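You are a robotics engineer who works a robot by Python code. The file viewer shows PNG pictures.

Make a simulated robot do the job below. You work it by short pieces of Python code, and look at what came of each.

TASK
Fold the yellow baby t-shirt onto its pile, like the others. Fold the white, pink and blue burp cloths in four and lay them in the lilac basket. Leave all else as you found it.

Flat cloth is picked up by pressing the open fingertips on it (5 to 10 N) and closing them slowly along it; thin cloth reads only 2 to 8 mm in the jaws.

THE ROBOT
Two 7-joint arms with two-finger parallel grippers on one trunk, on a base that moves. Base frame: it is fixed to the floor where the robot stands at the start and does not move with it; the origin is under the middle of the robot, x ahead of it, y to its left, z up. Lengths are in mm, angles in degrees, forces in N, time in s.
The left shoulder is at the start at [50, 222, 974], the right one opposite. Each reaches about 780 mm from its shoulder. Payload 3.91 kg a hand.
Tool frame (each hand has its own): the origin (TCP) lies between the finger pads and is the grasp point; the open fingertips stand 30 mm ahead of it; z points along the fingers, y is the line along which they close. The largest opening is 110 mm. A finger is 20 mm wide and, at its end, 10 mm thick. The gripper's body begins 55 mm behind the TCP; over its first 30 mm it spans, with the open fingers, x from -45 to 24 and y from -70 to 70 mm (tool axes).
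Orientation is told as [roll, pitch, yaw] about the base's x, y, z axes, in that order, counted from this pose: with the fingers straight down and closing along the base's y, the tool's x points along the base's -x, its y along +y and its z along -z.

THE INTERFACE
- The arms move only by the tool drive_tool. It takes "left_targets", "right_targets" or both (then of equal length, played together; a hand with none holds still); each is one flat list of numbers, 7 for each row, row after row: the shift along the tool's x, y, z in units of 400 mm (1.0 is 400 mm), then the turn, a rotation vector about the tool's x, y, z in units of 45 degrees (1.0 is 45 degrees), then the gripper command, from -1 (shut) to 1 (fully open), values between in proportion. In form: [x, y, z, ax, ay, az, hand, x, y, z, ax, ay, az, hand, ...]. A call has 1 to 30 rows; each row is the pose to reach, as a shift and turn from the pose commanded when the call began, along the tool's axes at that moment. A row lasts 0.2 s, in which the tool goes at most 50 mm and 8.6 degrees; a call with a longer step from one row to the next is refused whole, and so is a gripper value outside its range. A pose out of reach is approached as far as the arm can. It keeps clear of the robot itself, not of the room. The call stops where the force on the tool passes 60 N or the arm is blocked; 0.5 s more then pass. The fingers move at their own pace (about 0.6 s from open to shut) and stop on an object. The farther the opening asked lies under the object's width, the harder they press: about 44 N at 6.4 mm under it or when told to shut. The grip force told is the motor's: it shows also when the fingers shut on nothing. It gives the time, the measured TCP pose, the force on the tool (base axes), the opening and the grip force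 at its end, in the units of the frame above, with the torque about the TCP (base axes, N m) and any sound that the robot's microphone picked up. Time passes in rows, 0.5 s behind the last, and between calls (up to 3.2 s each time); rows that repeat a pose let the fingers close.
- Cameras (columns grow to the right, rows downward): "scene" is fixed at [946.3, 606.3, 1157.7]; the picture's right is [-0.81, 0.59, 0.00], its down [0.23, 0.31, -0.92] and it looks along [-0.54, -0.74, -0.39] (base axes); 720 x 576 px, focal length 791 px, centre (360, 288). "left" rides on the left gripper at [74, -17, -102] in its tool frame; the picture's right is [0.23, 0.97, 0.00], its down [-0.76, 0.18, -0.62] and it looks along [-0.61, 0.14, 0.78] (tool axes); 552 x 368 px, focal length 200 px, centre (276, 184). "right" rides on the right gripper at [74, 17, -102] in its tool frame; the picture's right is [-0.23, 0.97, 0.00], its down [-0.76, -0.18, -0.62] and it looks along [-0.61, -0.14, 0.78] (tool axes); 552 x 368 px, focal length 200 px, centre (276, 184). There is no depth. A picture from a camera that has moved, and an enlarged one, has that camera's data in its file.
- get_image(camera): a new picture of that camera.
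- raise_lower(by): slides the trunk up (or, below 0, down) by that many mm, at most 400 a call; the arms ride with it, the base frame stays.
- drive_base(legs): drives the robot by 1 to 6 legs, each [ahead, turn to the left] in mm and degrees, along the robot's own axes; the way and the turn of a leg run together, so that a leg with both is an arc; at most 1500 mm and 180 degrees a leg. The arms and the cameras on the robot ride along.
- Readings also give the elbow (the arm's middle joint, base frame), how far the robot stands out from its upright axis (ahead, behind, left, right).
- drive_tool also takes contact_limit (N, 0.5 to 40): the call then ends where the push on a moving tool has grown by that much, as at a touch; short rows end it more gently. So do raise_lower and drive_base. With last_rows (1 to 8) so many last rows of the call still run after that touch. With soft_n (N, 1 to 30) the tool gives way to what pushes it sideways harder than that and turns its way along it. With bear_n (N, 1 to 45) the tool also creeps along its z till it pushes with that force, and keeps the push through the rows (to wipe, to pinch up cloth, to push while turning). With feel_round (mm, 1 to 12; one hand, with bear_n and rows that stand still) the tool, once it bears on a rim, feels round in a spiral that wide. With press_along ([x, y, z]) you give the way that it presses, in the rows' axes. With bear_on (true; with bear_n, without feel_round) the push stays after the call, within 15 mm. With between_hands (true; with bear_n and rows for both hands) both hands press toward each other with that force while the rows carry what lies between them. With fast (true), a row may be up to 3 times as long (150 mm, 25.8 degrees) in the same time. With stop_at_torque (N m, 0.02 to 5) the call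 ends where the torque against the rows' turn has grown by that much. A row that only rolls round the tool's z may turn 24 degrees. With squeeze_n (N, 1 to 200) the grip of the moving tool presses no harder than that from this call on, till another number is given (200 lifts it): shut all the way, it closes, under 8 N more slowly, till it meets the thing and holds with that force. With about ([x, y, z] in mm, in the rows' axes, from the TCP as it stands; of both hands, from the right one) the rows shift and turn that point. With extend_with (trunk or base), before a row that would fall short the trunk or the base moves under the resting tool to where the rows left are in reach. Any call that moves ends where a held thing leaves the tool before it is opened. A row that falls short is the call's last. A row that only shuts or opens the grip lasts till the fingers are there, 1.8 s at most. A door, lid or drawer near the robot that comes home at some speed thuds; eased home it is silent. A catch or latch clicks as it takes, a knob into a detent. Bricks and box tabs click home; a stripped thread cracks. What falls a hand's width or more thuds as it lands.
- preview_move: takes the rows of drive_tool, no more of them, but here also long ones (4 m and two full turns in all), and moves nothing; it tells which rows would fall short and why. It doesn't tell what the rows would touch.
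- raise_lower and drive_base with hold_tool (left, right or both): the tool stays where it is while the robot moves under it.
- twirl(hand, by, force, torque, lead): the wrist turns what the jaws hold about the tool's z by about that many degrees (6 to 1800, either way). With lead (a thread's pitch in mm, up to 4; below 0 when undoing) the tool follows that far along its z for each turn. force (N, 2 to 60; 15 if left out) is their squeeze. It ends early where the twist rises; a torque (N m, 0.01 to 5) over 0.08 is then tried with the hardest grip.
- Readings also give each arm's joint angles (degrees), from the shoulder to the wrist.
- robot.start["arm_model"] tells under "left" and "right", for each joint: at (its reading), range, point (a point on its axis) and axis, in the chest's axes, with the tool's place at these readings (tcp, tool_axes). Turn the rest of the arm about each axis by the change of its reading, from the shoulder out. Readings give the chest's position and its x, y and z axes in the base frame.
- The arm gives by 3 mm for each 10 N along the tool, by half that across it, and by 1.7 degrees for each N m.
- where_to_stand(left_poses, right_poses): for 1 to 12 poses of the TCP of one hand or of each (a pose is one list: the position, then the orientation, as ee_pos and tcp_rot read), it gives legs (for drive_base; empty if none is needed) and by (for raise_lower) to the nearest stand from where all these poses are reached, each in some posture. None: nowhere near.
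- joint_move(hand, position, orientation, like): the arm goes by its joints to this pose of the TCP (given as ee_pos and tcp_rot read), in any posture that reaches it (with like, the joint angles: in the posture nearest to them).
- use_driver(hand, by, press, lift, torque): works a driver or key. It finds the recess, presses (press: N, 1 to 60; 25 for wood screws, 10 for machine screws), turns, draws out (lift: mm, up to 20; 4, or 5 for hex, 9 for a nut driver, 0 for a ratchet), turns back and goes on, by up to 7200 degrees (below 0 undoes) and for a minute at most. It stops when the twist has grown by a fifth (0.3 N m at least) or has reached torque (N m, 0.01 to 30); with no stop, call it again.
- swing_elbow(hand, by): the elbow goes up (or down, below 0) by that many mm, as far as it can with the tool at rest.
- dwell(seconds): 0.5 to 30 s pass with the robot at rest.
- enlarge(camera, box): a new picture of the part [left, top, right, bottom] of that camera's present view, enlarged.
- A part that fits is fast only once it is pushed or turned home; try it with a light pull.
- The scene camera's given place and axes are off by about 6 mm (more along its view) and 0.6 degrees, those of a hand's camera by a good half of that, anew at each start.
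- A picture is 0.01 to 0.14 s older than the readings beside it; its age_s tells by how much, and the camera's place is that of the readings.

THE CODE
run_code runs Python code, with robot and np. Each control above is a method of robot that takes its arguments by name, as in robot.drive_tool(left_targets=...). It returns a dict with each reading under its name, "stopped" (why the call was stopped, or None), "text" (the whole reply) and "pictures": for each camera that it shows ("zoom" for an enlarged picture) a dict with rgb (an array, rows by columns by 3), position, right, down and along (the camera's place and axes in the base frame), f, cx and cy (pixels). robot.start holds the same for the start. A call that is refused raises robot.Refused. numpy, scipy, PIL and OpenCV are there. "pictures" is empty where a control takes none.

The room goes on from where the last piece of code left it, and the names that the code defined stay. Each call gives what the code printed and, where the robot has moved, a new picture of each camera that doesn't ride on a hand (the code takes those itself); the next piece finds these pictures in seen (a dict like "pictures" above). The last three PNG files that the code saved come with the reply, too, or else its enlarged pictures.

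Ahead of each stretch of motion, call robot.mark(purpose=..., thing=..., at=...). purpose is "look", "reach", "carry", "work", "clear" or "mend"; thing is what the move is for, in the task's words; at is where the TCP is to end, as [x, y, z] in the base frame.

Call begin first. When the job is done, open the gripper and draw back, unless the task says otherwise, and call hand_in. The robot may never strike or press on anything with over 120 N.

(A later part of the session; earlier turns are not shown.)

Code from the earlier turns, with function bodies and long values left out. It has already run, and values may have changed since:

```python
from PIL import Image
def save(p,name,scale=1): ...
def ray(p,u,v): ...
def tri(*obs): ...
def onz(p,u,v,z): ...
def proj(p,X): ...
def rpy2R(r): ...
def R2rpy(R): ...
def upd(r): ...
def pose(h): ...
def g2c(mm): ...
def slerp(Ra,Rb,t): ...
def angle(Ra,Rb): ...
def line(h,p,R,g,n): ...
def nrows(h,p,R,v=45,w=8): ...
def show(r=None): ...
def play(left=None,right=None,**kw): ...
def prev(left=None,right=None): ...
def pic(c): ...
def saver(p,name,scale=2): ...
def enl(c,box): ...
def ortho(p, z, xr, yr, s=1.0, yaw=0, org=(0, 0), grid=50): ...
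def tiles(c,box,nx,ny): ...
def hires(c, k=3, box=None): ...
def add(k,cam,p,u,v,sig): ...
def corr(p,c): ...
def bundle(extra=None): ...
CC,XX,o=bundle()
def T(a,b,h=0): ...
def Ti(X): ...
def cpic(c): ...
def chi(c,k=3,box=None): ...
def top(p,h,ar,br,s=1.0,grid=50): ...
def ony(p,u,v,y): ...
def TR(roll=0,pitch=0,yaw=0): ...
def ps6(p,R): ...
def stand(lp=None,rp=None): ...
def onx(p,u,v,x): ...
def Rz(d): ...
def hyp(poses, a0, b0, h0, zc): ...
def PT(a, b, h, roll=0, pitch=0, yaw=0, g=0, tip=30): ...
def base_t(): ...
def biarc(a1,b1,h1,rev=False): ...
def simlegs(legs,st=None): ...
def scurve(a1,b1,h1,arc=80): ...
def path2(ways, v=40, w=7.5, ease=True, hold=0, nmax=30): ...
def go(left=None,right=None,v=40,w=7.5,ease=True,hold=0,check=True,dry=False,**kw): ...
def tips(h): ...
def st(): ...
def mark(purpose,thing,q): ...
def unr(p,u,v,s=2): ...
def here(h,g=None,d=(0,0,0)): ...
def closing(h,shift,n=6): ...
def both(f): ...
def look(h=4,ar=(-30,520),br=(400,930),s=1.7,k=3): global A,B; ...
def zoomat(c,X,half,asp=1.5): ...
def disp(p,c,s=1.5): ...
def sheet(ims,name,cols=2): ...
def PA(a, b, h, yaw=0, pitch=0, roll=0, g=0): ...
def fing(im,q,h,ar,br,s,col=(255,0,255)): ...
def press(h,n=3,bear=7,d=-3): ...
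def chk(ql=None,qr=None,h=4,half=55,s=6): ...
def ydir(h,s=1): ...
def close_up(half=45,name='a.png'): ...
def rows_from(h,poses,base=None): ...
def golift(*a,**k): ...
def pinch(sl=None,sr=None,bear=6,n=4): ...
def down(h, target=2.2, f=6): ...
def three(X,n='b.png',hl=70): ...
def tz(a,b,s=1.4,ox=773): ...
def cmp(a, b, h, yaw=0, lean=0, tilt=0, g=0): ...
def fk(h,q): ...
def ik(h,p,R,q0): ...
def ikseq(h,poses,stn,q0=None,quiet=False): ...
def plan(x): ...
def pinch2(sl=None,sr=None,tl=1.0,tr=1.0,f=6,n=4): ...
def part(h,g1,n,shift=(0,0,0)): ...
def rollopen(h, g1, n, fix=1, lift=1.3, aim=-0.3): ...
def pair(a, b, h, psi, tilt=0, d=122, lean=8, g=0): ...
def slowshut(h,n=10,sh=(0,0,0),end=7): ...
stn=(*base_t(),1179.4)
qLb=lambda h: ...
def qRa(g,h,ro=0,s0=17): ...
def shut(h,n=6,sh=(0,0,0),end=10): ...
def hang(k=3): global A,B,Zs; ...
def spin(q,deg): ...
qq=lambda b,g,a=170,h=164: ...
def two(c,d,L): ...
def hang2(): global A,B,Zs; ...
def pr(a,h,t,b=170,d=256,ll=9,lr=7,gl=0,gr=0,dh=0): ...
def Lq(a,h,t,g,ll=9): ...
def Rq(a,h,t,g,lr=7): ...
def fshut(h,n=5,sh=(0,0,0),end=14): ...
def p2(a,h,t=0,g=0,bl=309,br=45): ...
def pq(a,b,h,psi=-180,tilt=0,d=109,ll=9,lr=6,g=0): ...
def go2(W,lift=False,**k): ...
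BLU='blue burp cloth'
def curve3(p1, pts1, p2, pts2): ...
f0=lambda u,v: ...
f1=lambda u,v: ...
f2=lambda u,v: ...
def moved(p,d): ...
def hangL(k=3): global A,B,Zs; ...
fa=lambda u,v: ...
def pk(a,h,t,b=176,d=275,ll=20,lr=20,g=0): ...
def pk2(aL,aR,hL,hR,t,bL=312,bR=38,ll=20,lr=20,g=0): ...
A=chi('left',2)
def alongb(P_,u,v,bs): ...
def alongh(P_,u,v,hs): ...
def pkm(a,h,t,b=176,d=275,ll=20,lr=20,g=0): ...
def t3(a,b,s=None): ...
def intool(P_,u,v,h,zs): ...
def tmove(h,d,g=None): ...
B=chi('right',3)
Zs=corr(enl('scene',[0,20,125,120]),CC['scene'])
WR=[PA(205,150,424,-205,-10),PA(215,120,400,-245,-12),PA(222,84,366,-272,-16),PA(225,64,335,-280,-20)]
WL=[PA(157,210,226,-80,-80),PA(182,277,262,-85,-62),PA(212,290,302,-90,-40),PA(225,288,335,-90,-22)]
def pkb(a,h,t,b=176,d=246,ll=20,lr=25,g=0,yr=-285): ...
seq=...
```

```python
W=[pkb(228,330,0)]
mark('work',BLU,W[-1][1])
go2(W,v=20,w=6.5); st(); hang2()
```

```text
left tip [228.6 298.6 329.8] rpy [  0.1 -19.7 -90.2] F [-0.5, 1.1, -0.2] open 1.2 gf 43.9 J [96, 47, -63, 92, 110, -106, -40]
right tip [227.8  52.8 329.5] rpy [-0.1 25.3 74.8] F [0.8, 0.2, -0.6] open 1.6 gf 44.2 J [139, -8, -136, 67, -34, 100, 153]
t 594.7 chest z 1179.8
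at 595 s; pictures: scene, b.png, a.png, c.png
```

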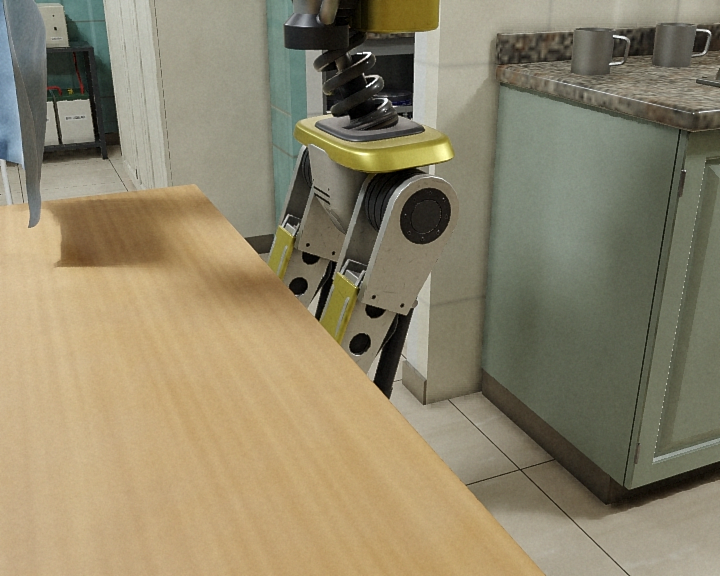

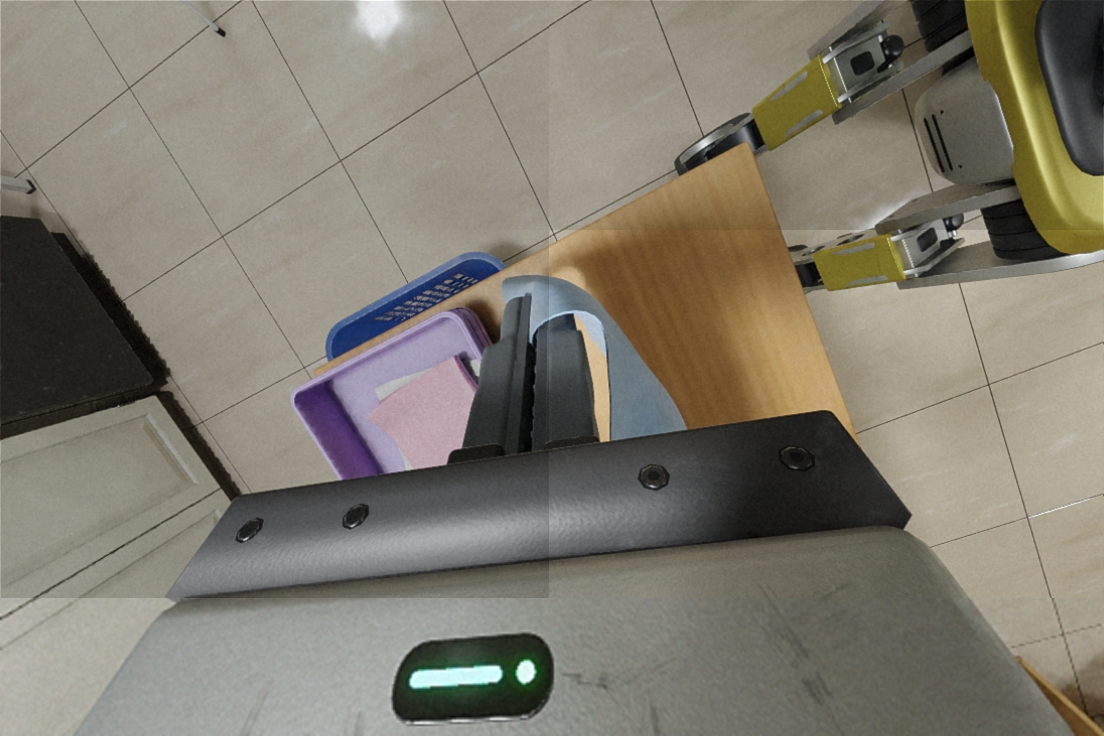

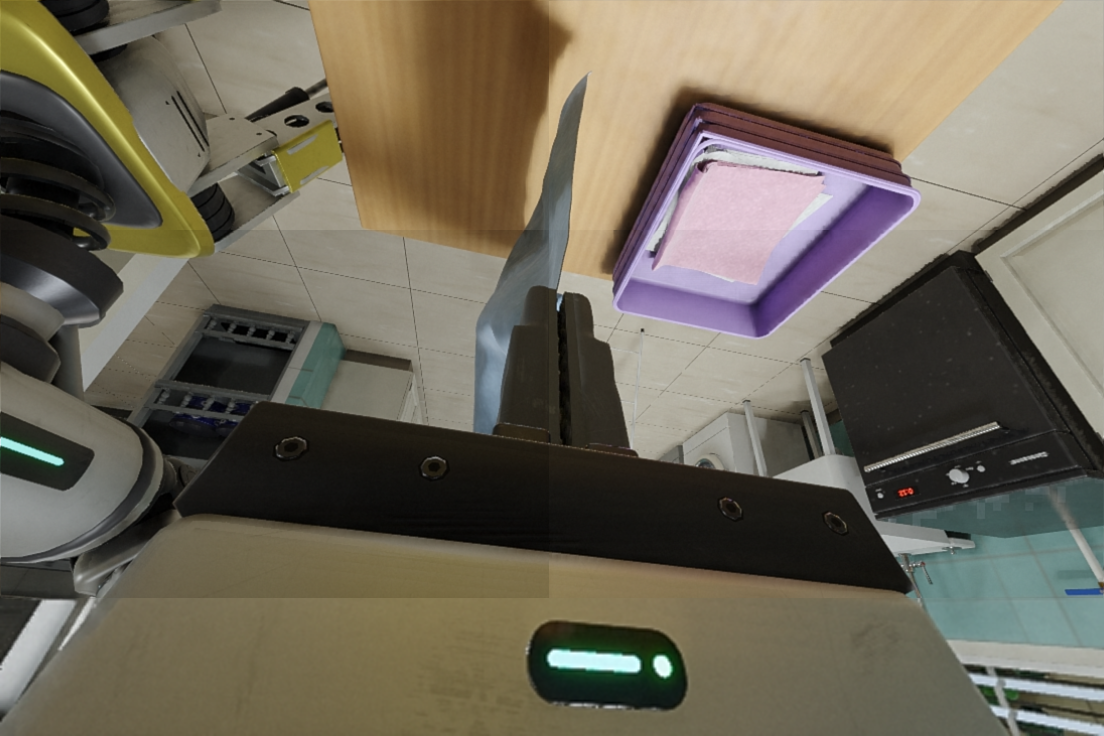

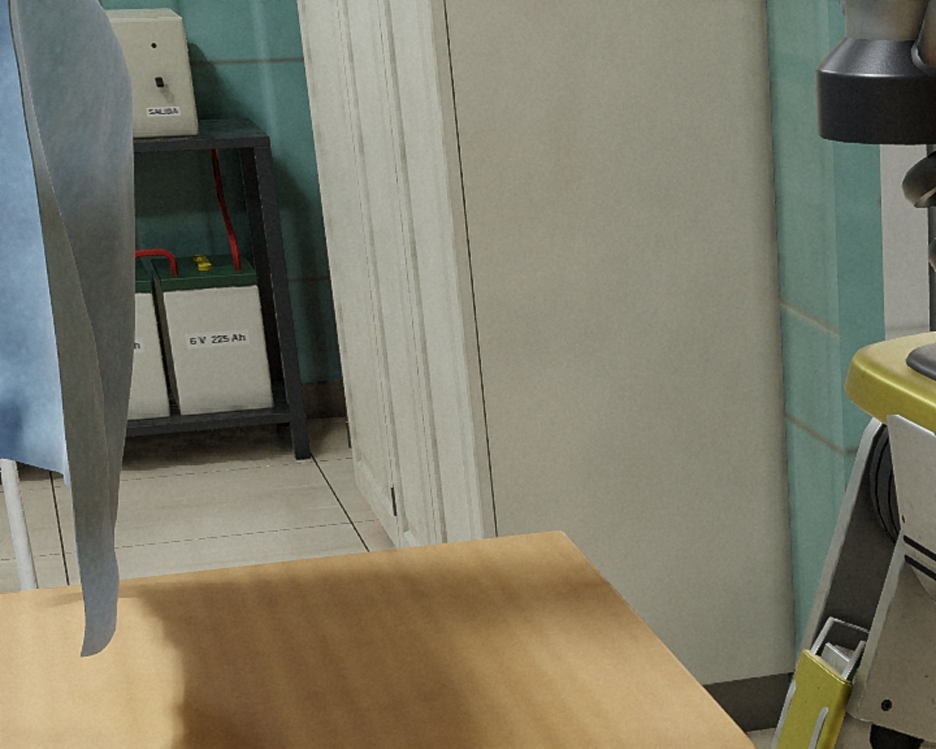

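```python
Z1=zoomat('right',T(228,53,322),45); Image.fromarray(np.clip(disp(Z1,'right',2.0).astype(float)*1.2,0,255).astype(np.uint8)).save('a.png')
Z2=zoomat('left',T(228,180,150),170); Image.fromarray(np.clip(disp(Z2,'left',2.0).astype(float)*1.4,0,255).astype(np.uint8)).save('b.png')
print(Ti(Z1['position']),Ti(Z2['position']))
for u,v in((82,657),(0,457),(66,475)): print([p.tolist() for p in alongb(Zs,u/1.3,v/1.3,(40,80,300))])
```

```text
[206.3  45.2 481.3] [207.  415.8 431.8]
[[247.0, 40.0, -24.0], [247.0, 80.0, -12.0], [247.0, 300.0, 58.0]]
[[267.0, 40.0, 77.0], [266.0, 80.0, 86.0], [262.0, 300.0, 135.0]]
[[240.0, 40.0, 65.0], [240.0, 80.0, 75.0], [242.0, 300.0, 127.0]]
at 595 s; pictures: a.png, b.png
```

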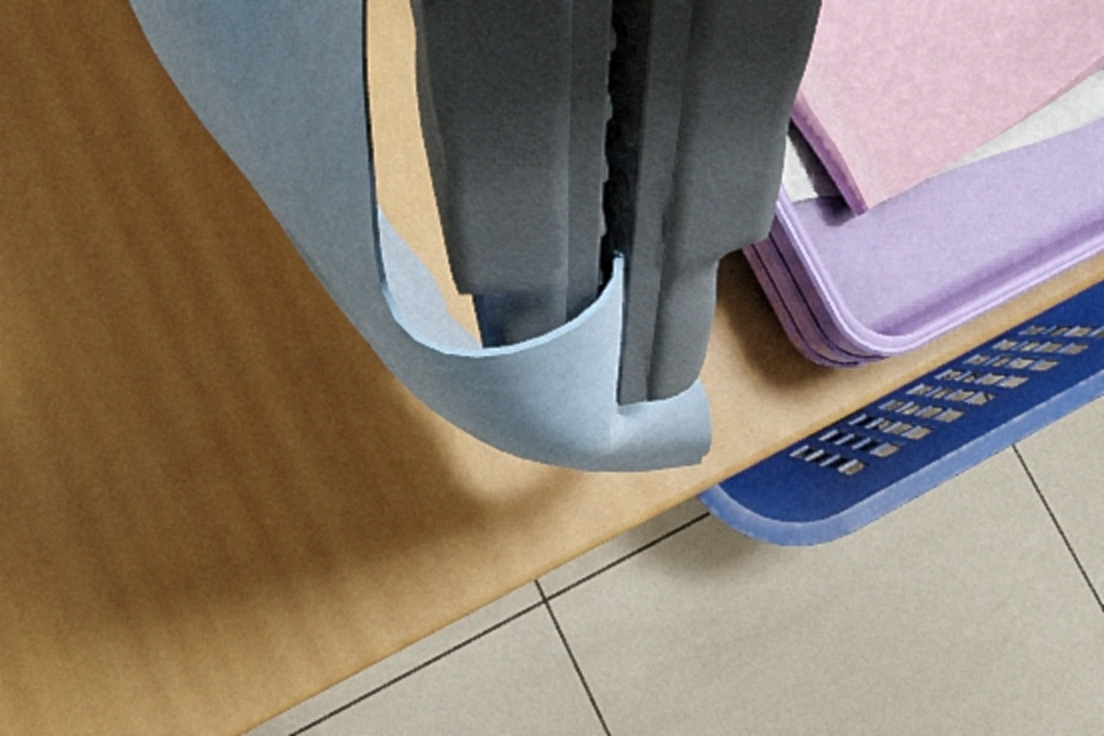

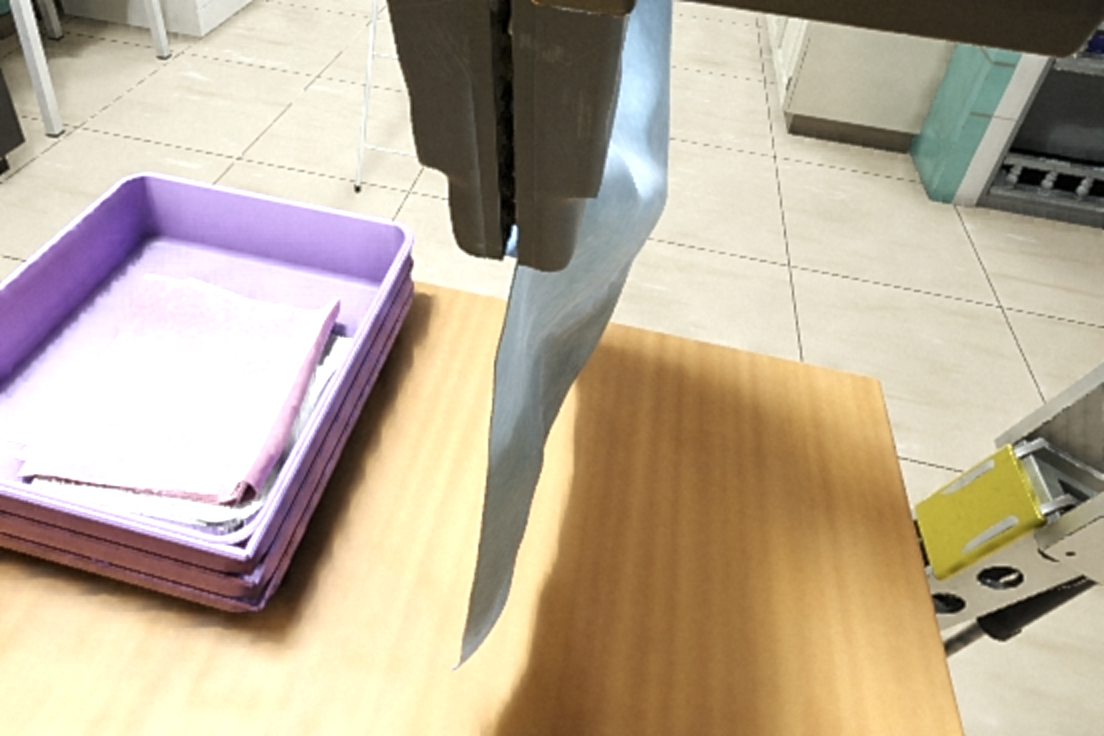

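```python
hl=272
K=dict(b=189,d=253)
W=[pkb(262,hl+35,3,**K),pkb(277,hl+10,6,**K),pkb(245,hl-22,6,**K,yr=-282),pkb(185,hl-82,0,**K,yr=-278)]
W2=[pkb(125,hl-132,-10,**K,yr=-275),pkb(70,108,-20,**K,yr=-272)]
W3=[pkb(125,120,-18,**K,yr=-275),pkb(185,88,-18,**K,yr=-280),pkb(218,58,-18,**K,yr=-285),pkb(238,28,-18,**K,yr=-290)]
ikseq('right',[s[1] for s in W+W2+W3],stn); ikseq('left',[s[0] for s in W+W2+W3],stn,quiet=True)
go2(W+W2+W3,dry=True)
```

```text
right 0 [262.  62. 307.] [ 129   -8 -129   60  -46  102  156] 
  right 1 [277.  62. 282.] [ 126   -6 -127   61  -52   99  159] 
  right 2 [245.  62. 250.] [ 128   -4 -127   75  -52   91  165] 
  right 3 [185.  62. 190.] [ 128   -6 -130   89  -48   82  168] 
  right 4 [125.  62. 140.] [ 124   -8 -131   95  -44   77  167] 
  right 5 [ 70.  62. 108.] [ 119   -8 -131   99  -41   74  165] 
  right 6 [125.  62. 120.] [ 115   -6 -130   89  -45   82  163] 
  right 7 [185.  62.  88.] [ 102   -5 -127   69  -54   92  160] 
  right 8 [218.  62.  58.] [  92   -7 -124   53  -61   98  157] 
  right 9 [238.  62.  28.] [  82  -12 -119   34  -69  103  153] 
PREVIEW (17 rows): every row is in reach
at 595 s; pictures: scene
```

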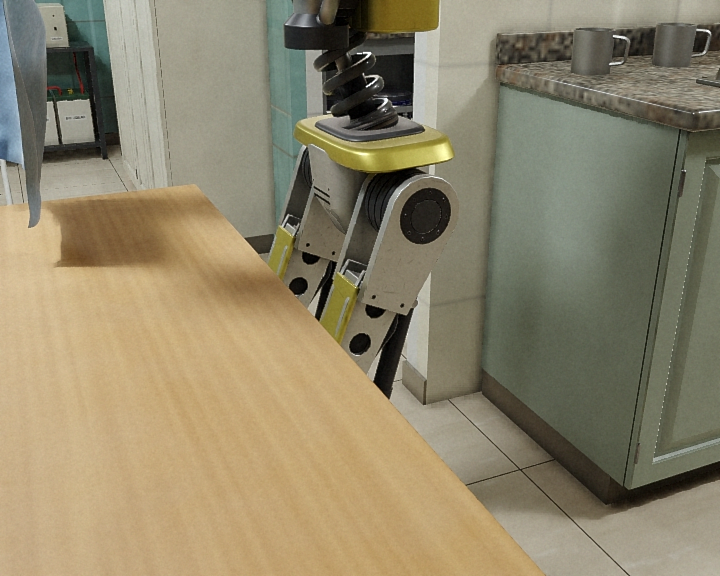

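```python
mark('work',BLU,W[-1][1])
go2(W,v=26,w=6); st(); hang2()
sheet([top(A,2,(60,360),(-20,360),1.8),top(B,2,(60,360),(-20,360),1.8)],'a.png')
```

```text
left tip [184.  315.5 190. ] rpy [ -0.1 -20.1 -89.8] F [1.2, 0.3, -0.3] open 1.2 gf 44.0 J [76, 62, -66, 112, 102, -89, -43]
right tip [185.2  63.3 190.3] rpy [ 0.  24.9 82.2] F [-0.2, 1.5, -0.7] open 1.6 gf 43.8 J [130, -7, -131, 89, -46, 80, 167]
t 597.7 chest z 1179.7
at 599 s; pictures: scene, b.png, c.png, a.png
```

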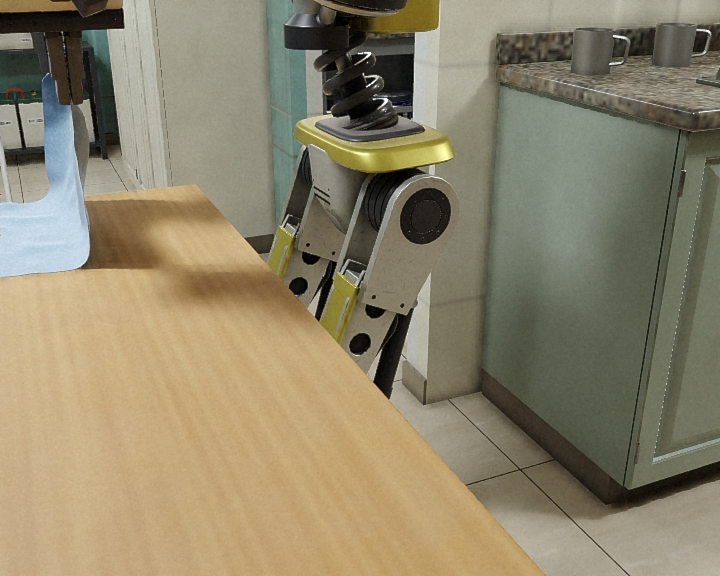

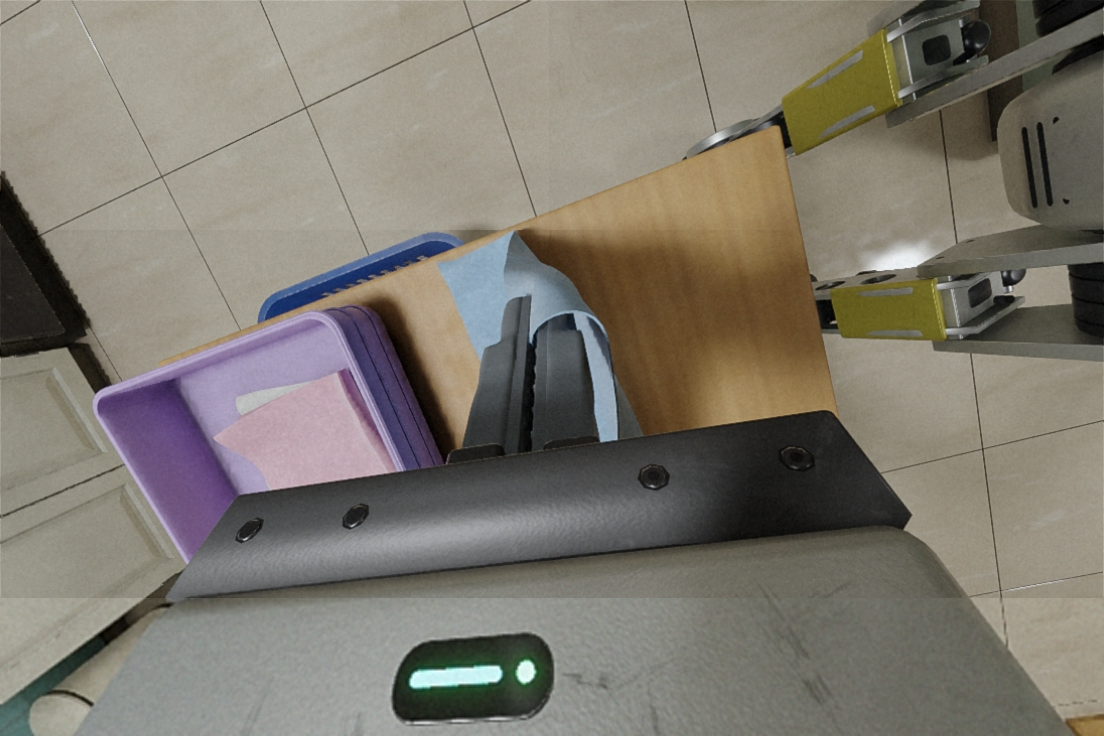

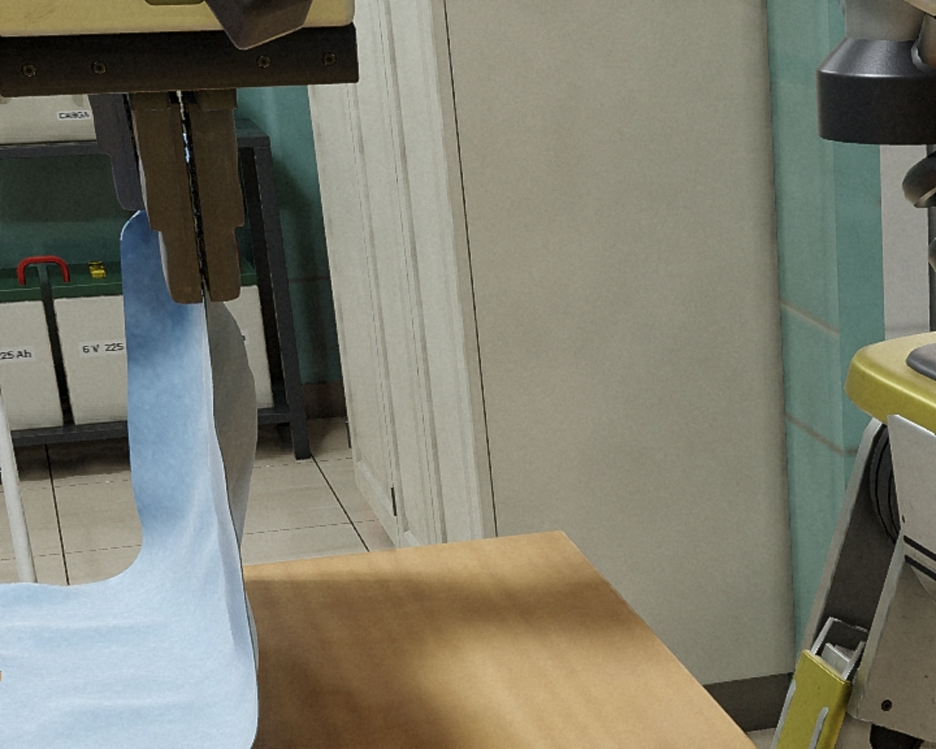

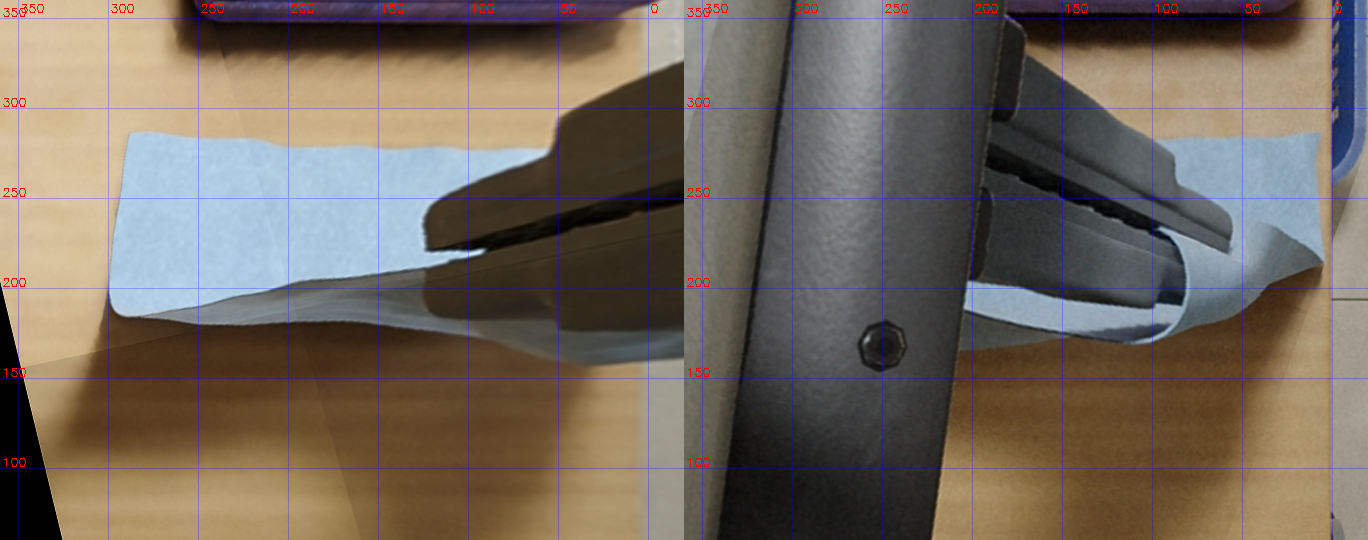

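```python
K=dict(b=192,d=255)
W2=[pkb(120,140,-10,**K,yr=-275),pkb(52,104,-20,**K,yr=-272)]
mark('work',BLU,W2[-1][1])
go2(W2,v=24,w=6); st(); hang2()
sheet([top(A,2,(0,340),(-20,360),1.8),top(B,2,(0,340),(-20,360),1.8)],'a.png')
Zs=corr(enl('scene',[0,70,300,310]),CC['scene']); Image.fromarray(disp(Zs,'scene',1.4)).save('c.png')
```

```text
left tip [ 51.3 320.2 104.5] rpy [-21.4 -18.9 -83.1] F [0.2, -0.1, 0.3] open 1.2 gf 43.8 J [65, 73, -75, 125, 107, -85, -40]
right tip [ 51.8  64.4 104.2] rpy [22.1 24.  97.3] F [1.3, -0.3, 0.4] open 1.6 gf 44.1 J [118, -9, -129, 102, -42, 72, 169]
t 600.6 chest z 1178.9
at 601 s; pictures: scene, b.png, a.png, c.png
```

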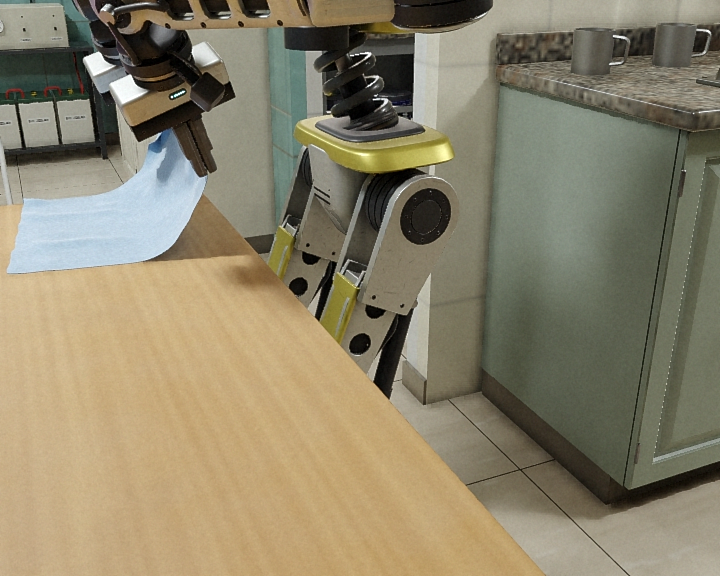

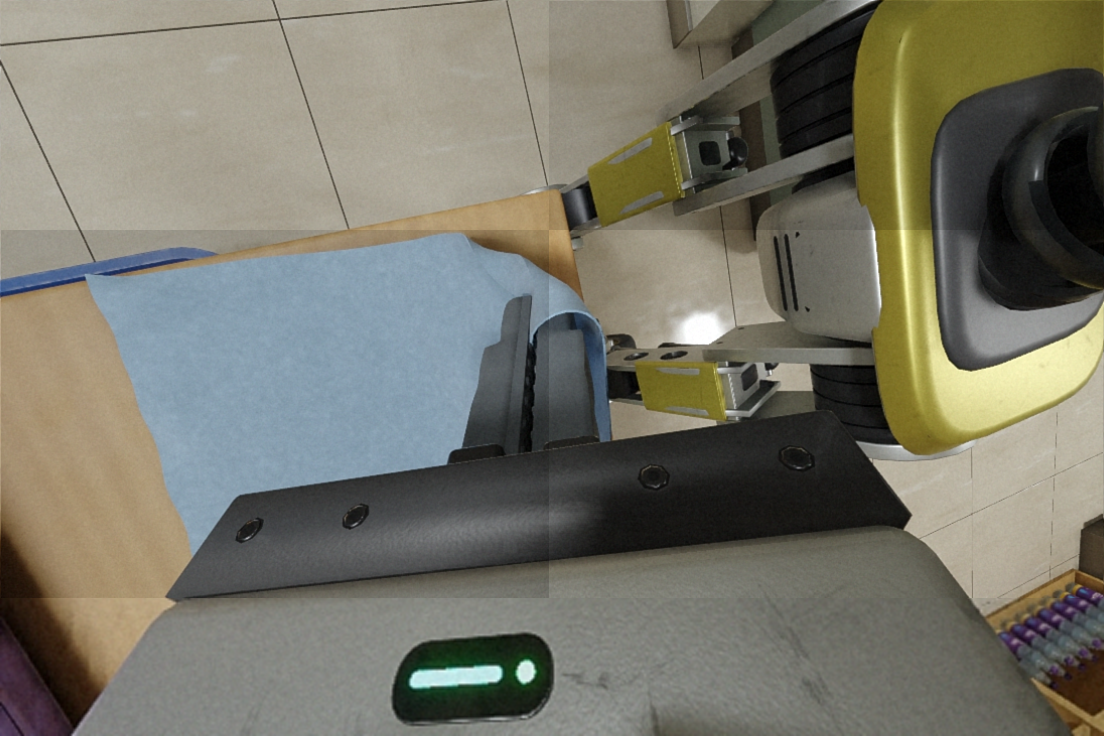

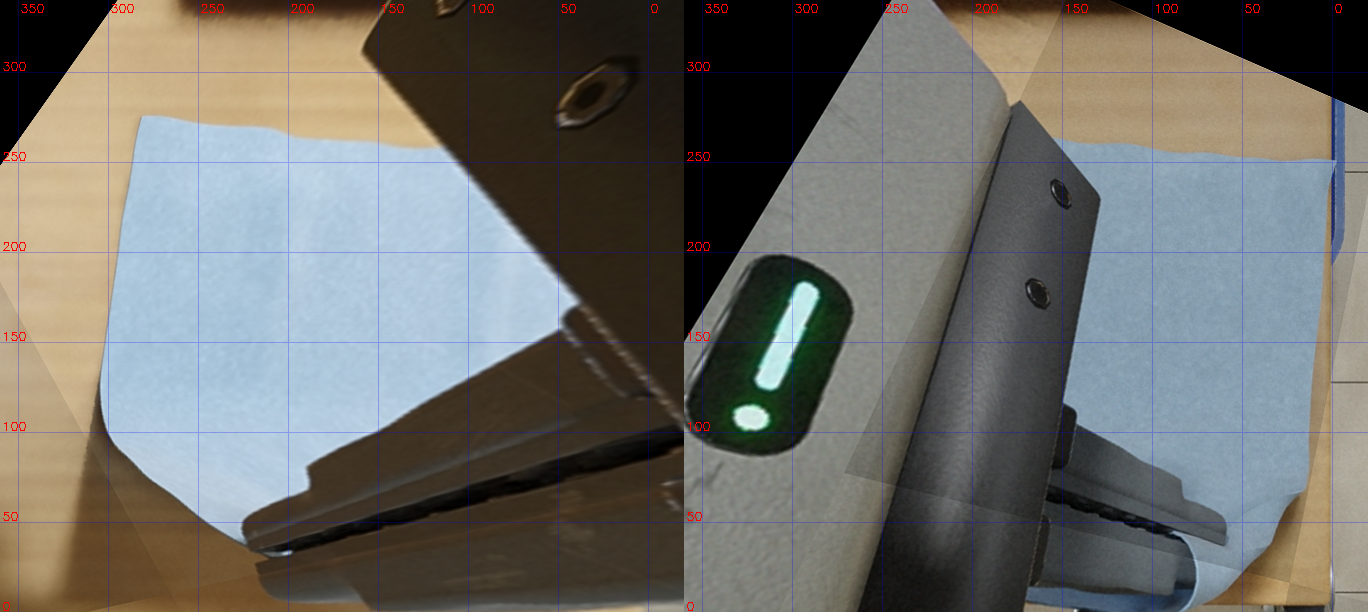

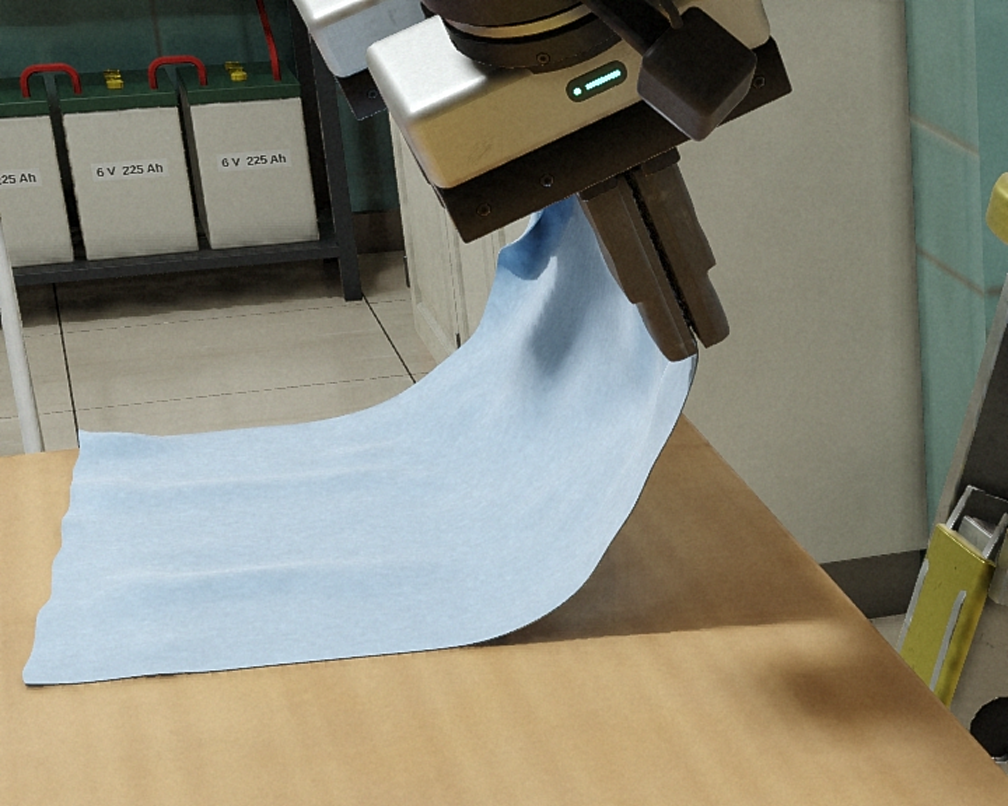

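```python
def pkc(aL,aR,hL,hR,t,bL,bR,ll=20,lr=25,g=0,yr=-275,tr=None): return cmp(aL,bL,hL,-90,-ll,t,g),cmp(aR,bR,hR,yr,lr,t if tr is None else tr,g)
W=[pkc(16,50,104,104,-20,328,75,yr=-272)]
mark('work',BLU,W[-1][0])
go2(W,v=14,w=6); st(); hang2()
sheet([top(A,2,(0,340),(-20,360),1.8),top(B,2,(0,340),(-20,360),1.8)],'a.png')
Zs=corr(enl('scene',[0,70,300,310]),CC['scene']); Image.fromarray(disp(Zs,'scene',1.4)).save('c.png')
```

```text
left tip [ 16.1 327.7 103.5] rpy [-20.9 -18.4 -83.2] F [0.3, 0.0, -0.7] open 1.2 gf 43.9 J [63, 80, -75, 132, 106, -82, -40]
right tip [ 49.9  75.8 104. ] rpy [22.1 24.  97.3] F [-0.7, -0.1, -1.2] open 1.6 gf 43.6 J [118, -11, -129, 101, -41, 73, 169]
t 602.2 chest z 1178.9
at 602 s; pictures: scene, b.png, a.png, c.png
```

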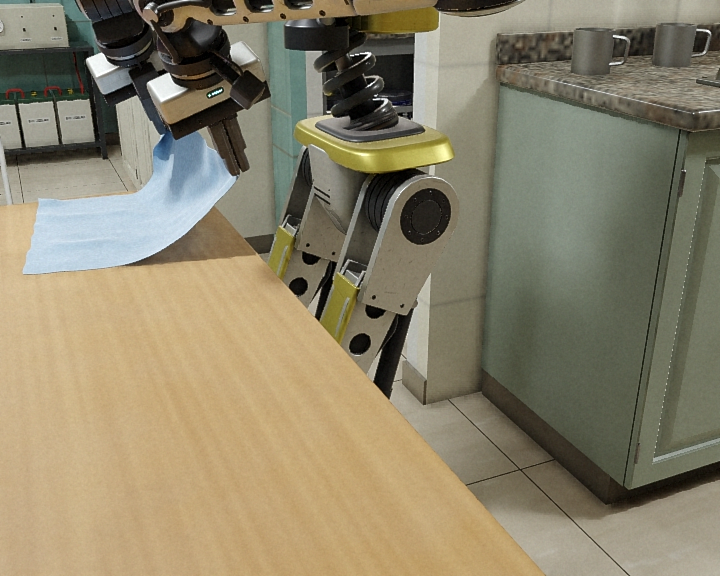

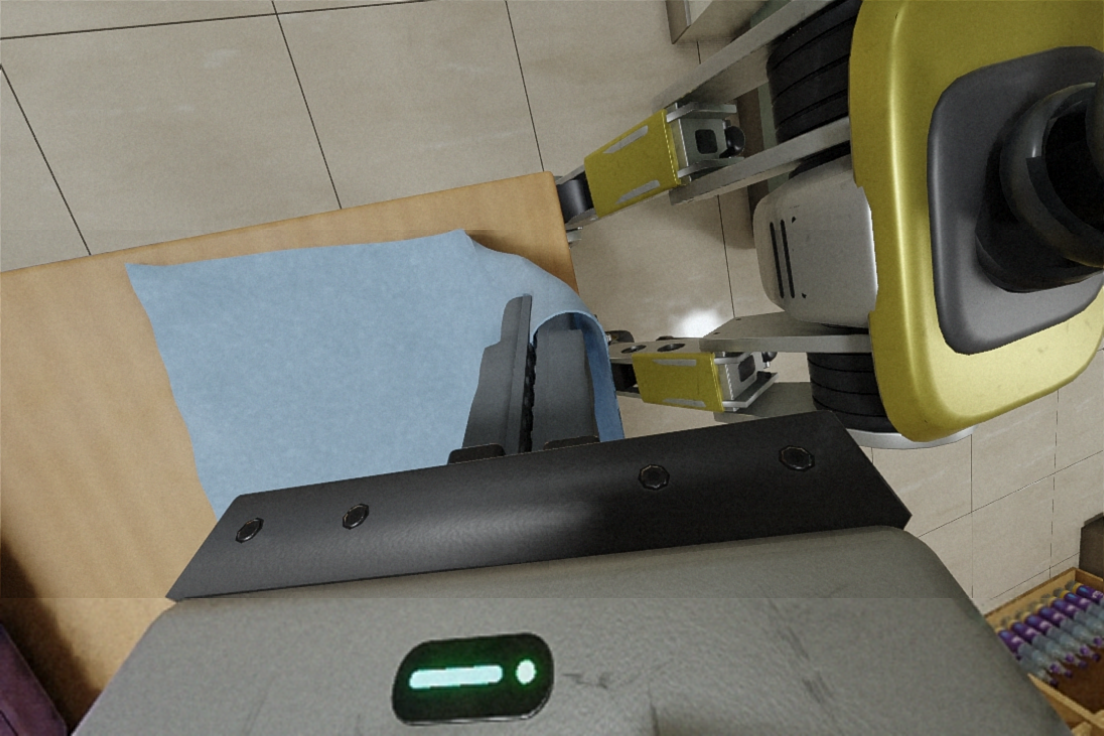

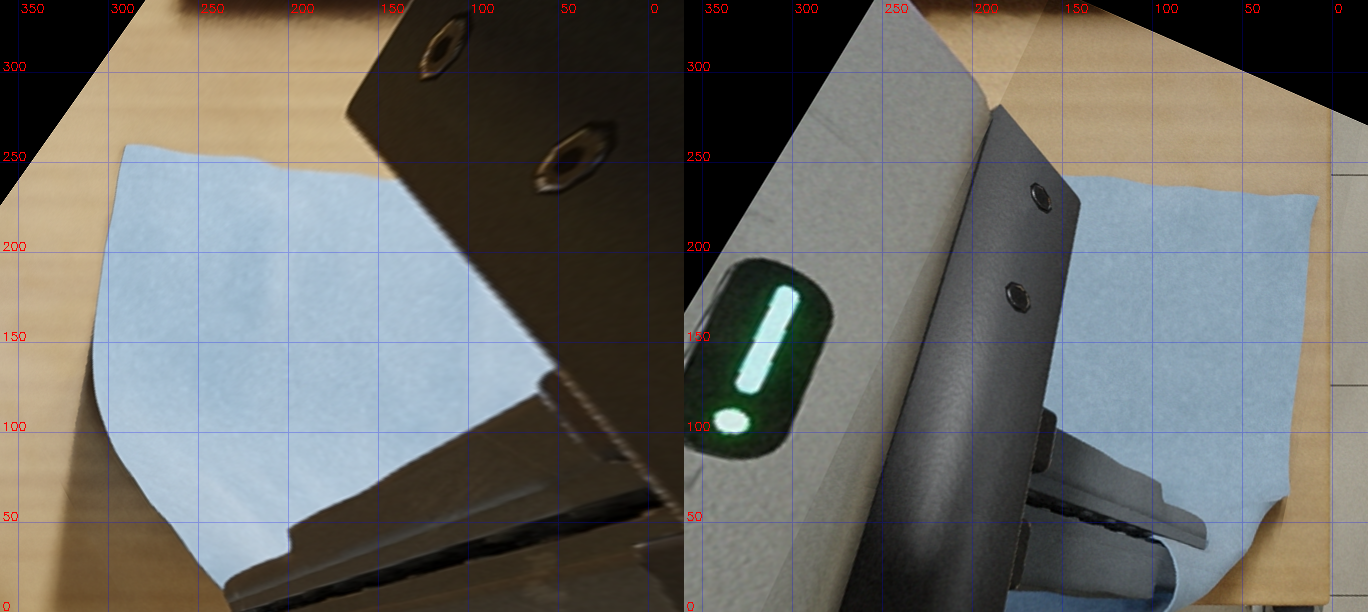

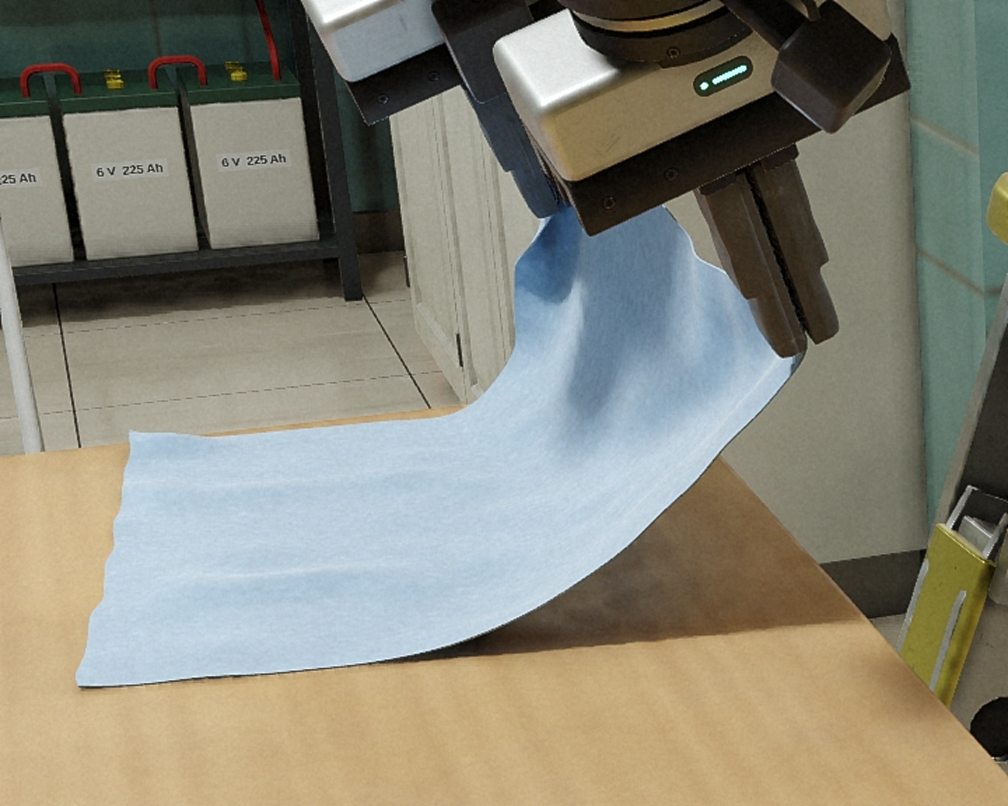

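```python
u=np.array([np.cos(np.radians(-6)),np.sin(np.radians(-6))]); FL=np.array([244,289.]); FR=np.array([208,39.])
def fp(s,h,t=-18,yr=-280,g=0,lr=25):
    l=FL+s*u; r=FR+s*u
    return cmp(l[0],l[1],h,-94,-20,t,g),cmp(r[0],r[1],h,yr,lr,t,g)
W=[fp(-165,120,-20,-272),fp(-108,120,-20,-276),fp(-52,90,-18,-283),fp(-20,58,-18,-292),fp(-3,30,-18,-300)]
ikseq('right',[s[1] for s in W],stn); go2(W,dry=True,v=22)
```

```text
right 0 [ 44.  56. 120.] [ 124  -10 -131  106  -36   70  166] 
  right 1 [101.  50. 120.] [ 118   -5 -132   95  -41   79  163] 
  right 2 [156.  44.  90.] [ 107   -3 -132   80  -48   86  165] 
  right 3 [188.  41.  58.] [  97   -3 -130   65  -53   92  166] 
  right 4 [205.  39.  30.] [  89   -5 -128   53  -56   96  168] 
PREVIEW (15 rows): every row is in reach
at 602 s; pictures: scene
```

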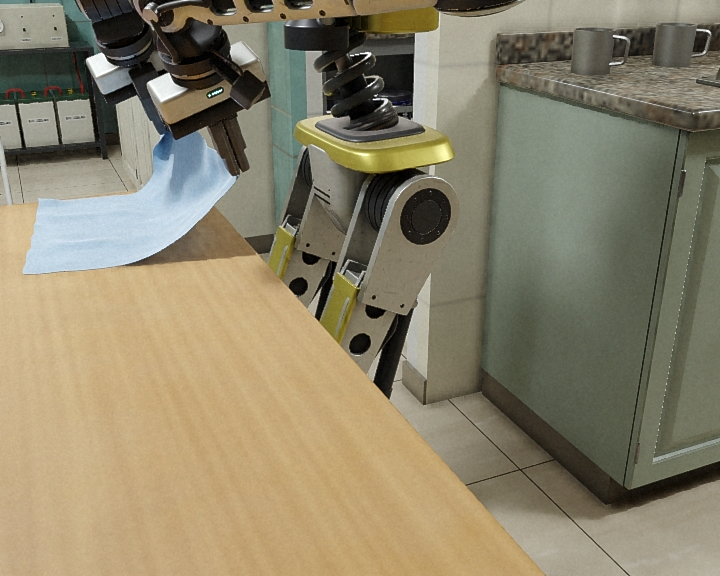

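```python
mark('work',BLU,W[-1][0])
go2(W,v=22,w=6); st(); hang2()
sheet([top(A,4,(50,310),(-20,360),1.8),top(B,4,(50,310),(-20,360),1.8)],'a.png')
Zs=corr(enl('scene',[0,110,250,310]),CC['scene']); Image.fromarray(disp(Zs,'scene',1.4)).save('c.png')
```

```text
left tip [240.9 290.4  30.3] rpy [-19.4 -20.4 -87.1] F [0.5, 0.6, -0.9] open 1.2 gf 44.0 J [67, 38, -78, 72, 101, -89, -62]
right tip [204.4  38.4  30.8] rpy [18.4 32.7 68.9] F [1.2, -1.6, 0.4] open 1.6 gf 44.1 J [92, -6, -134, 54, -50, 93, 167]
t 605.9 chest z 1179.6
at 606 s; pictures: scene, b.png, a.png, c.png
```

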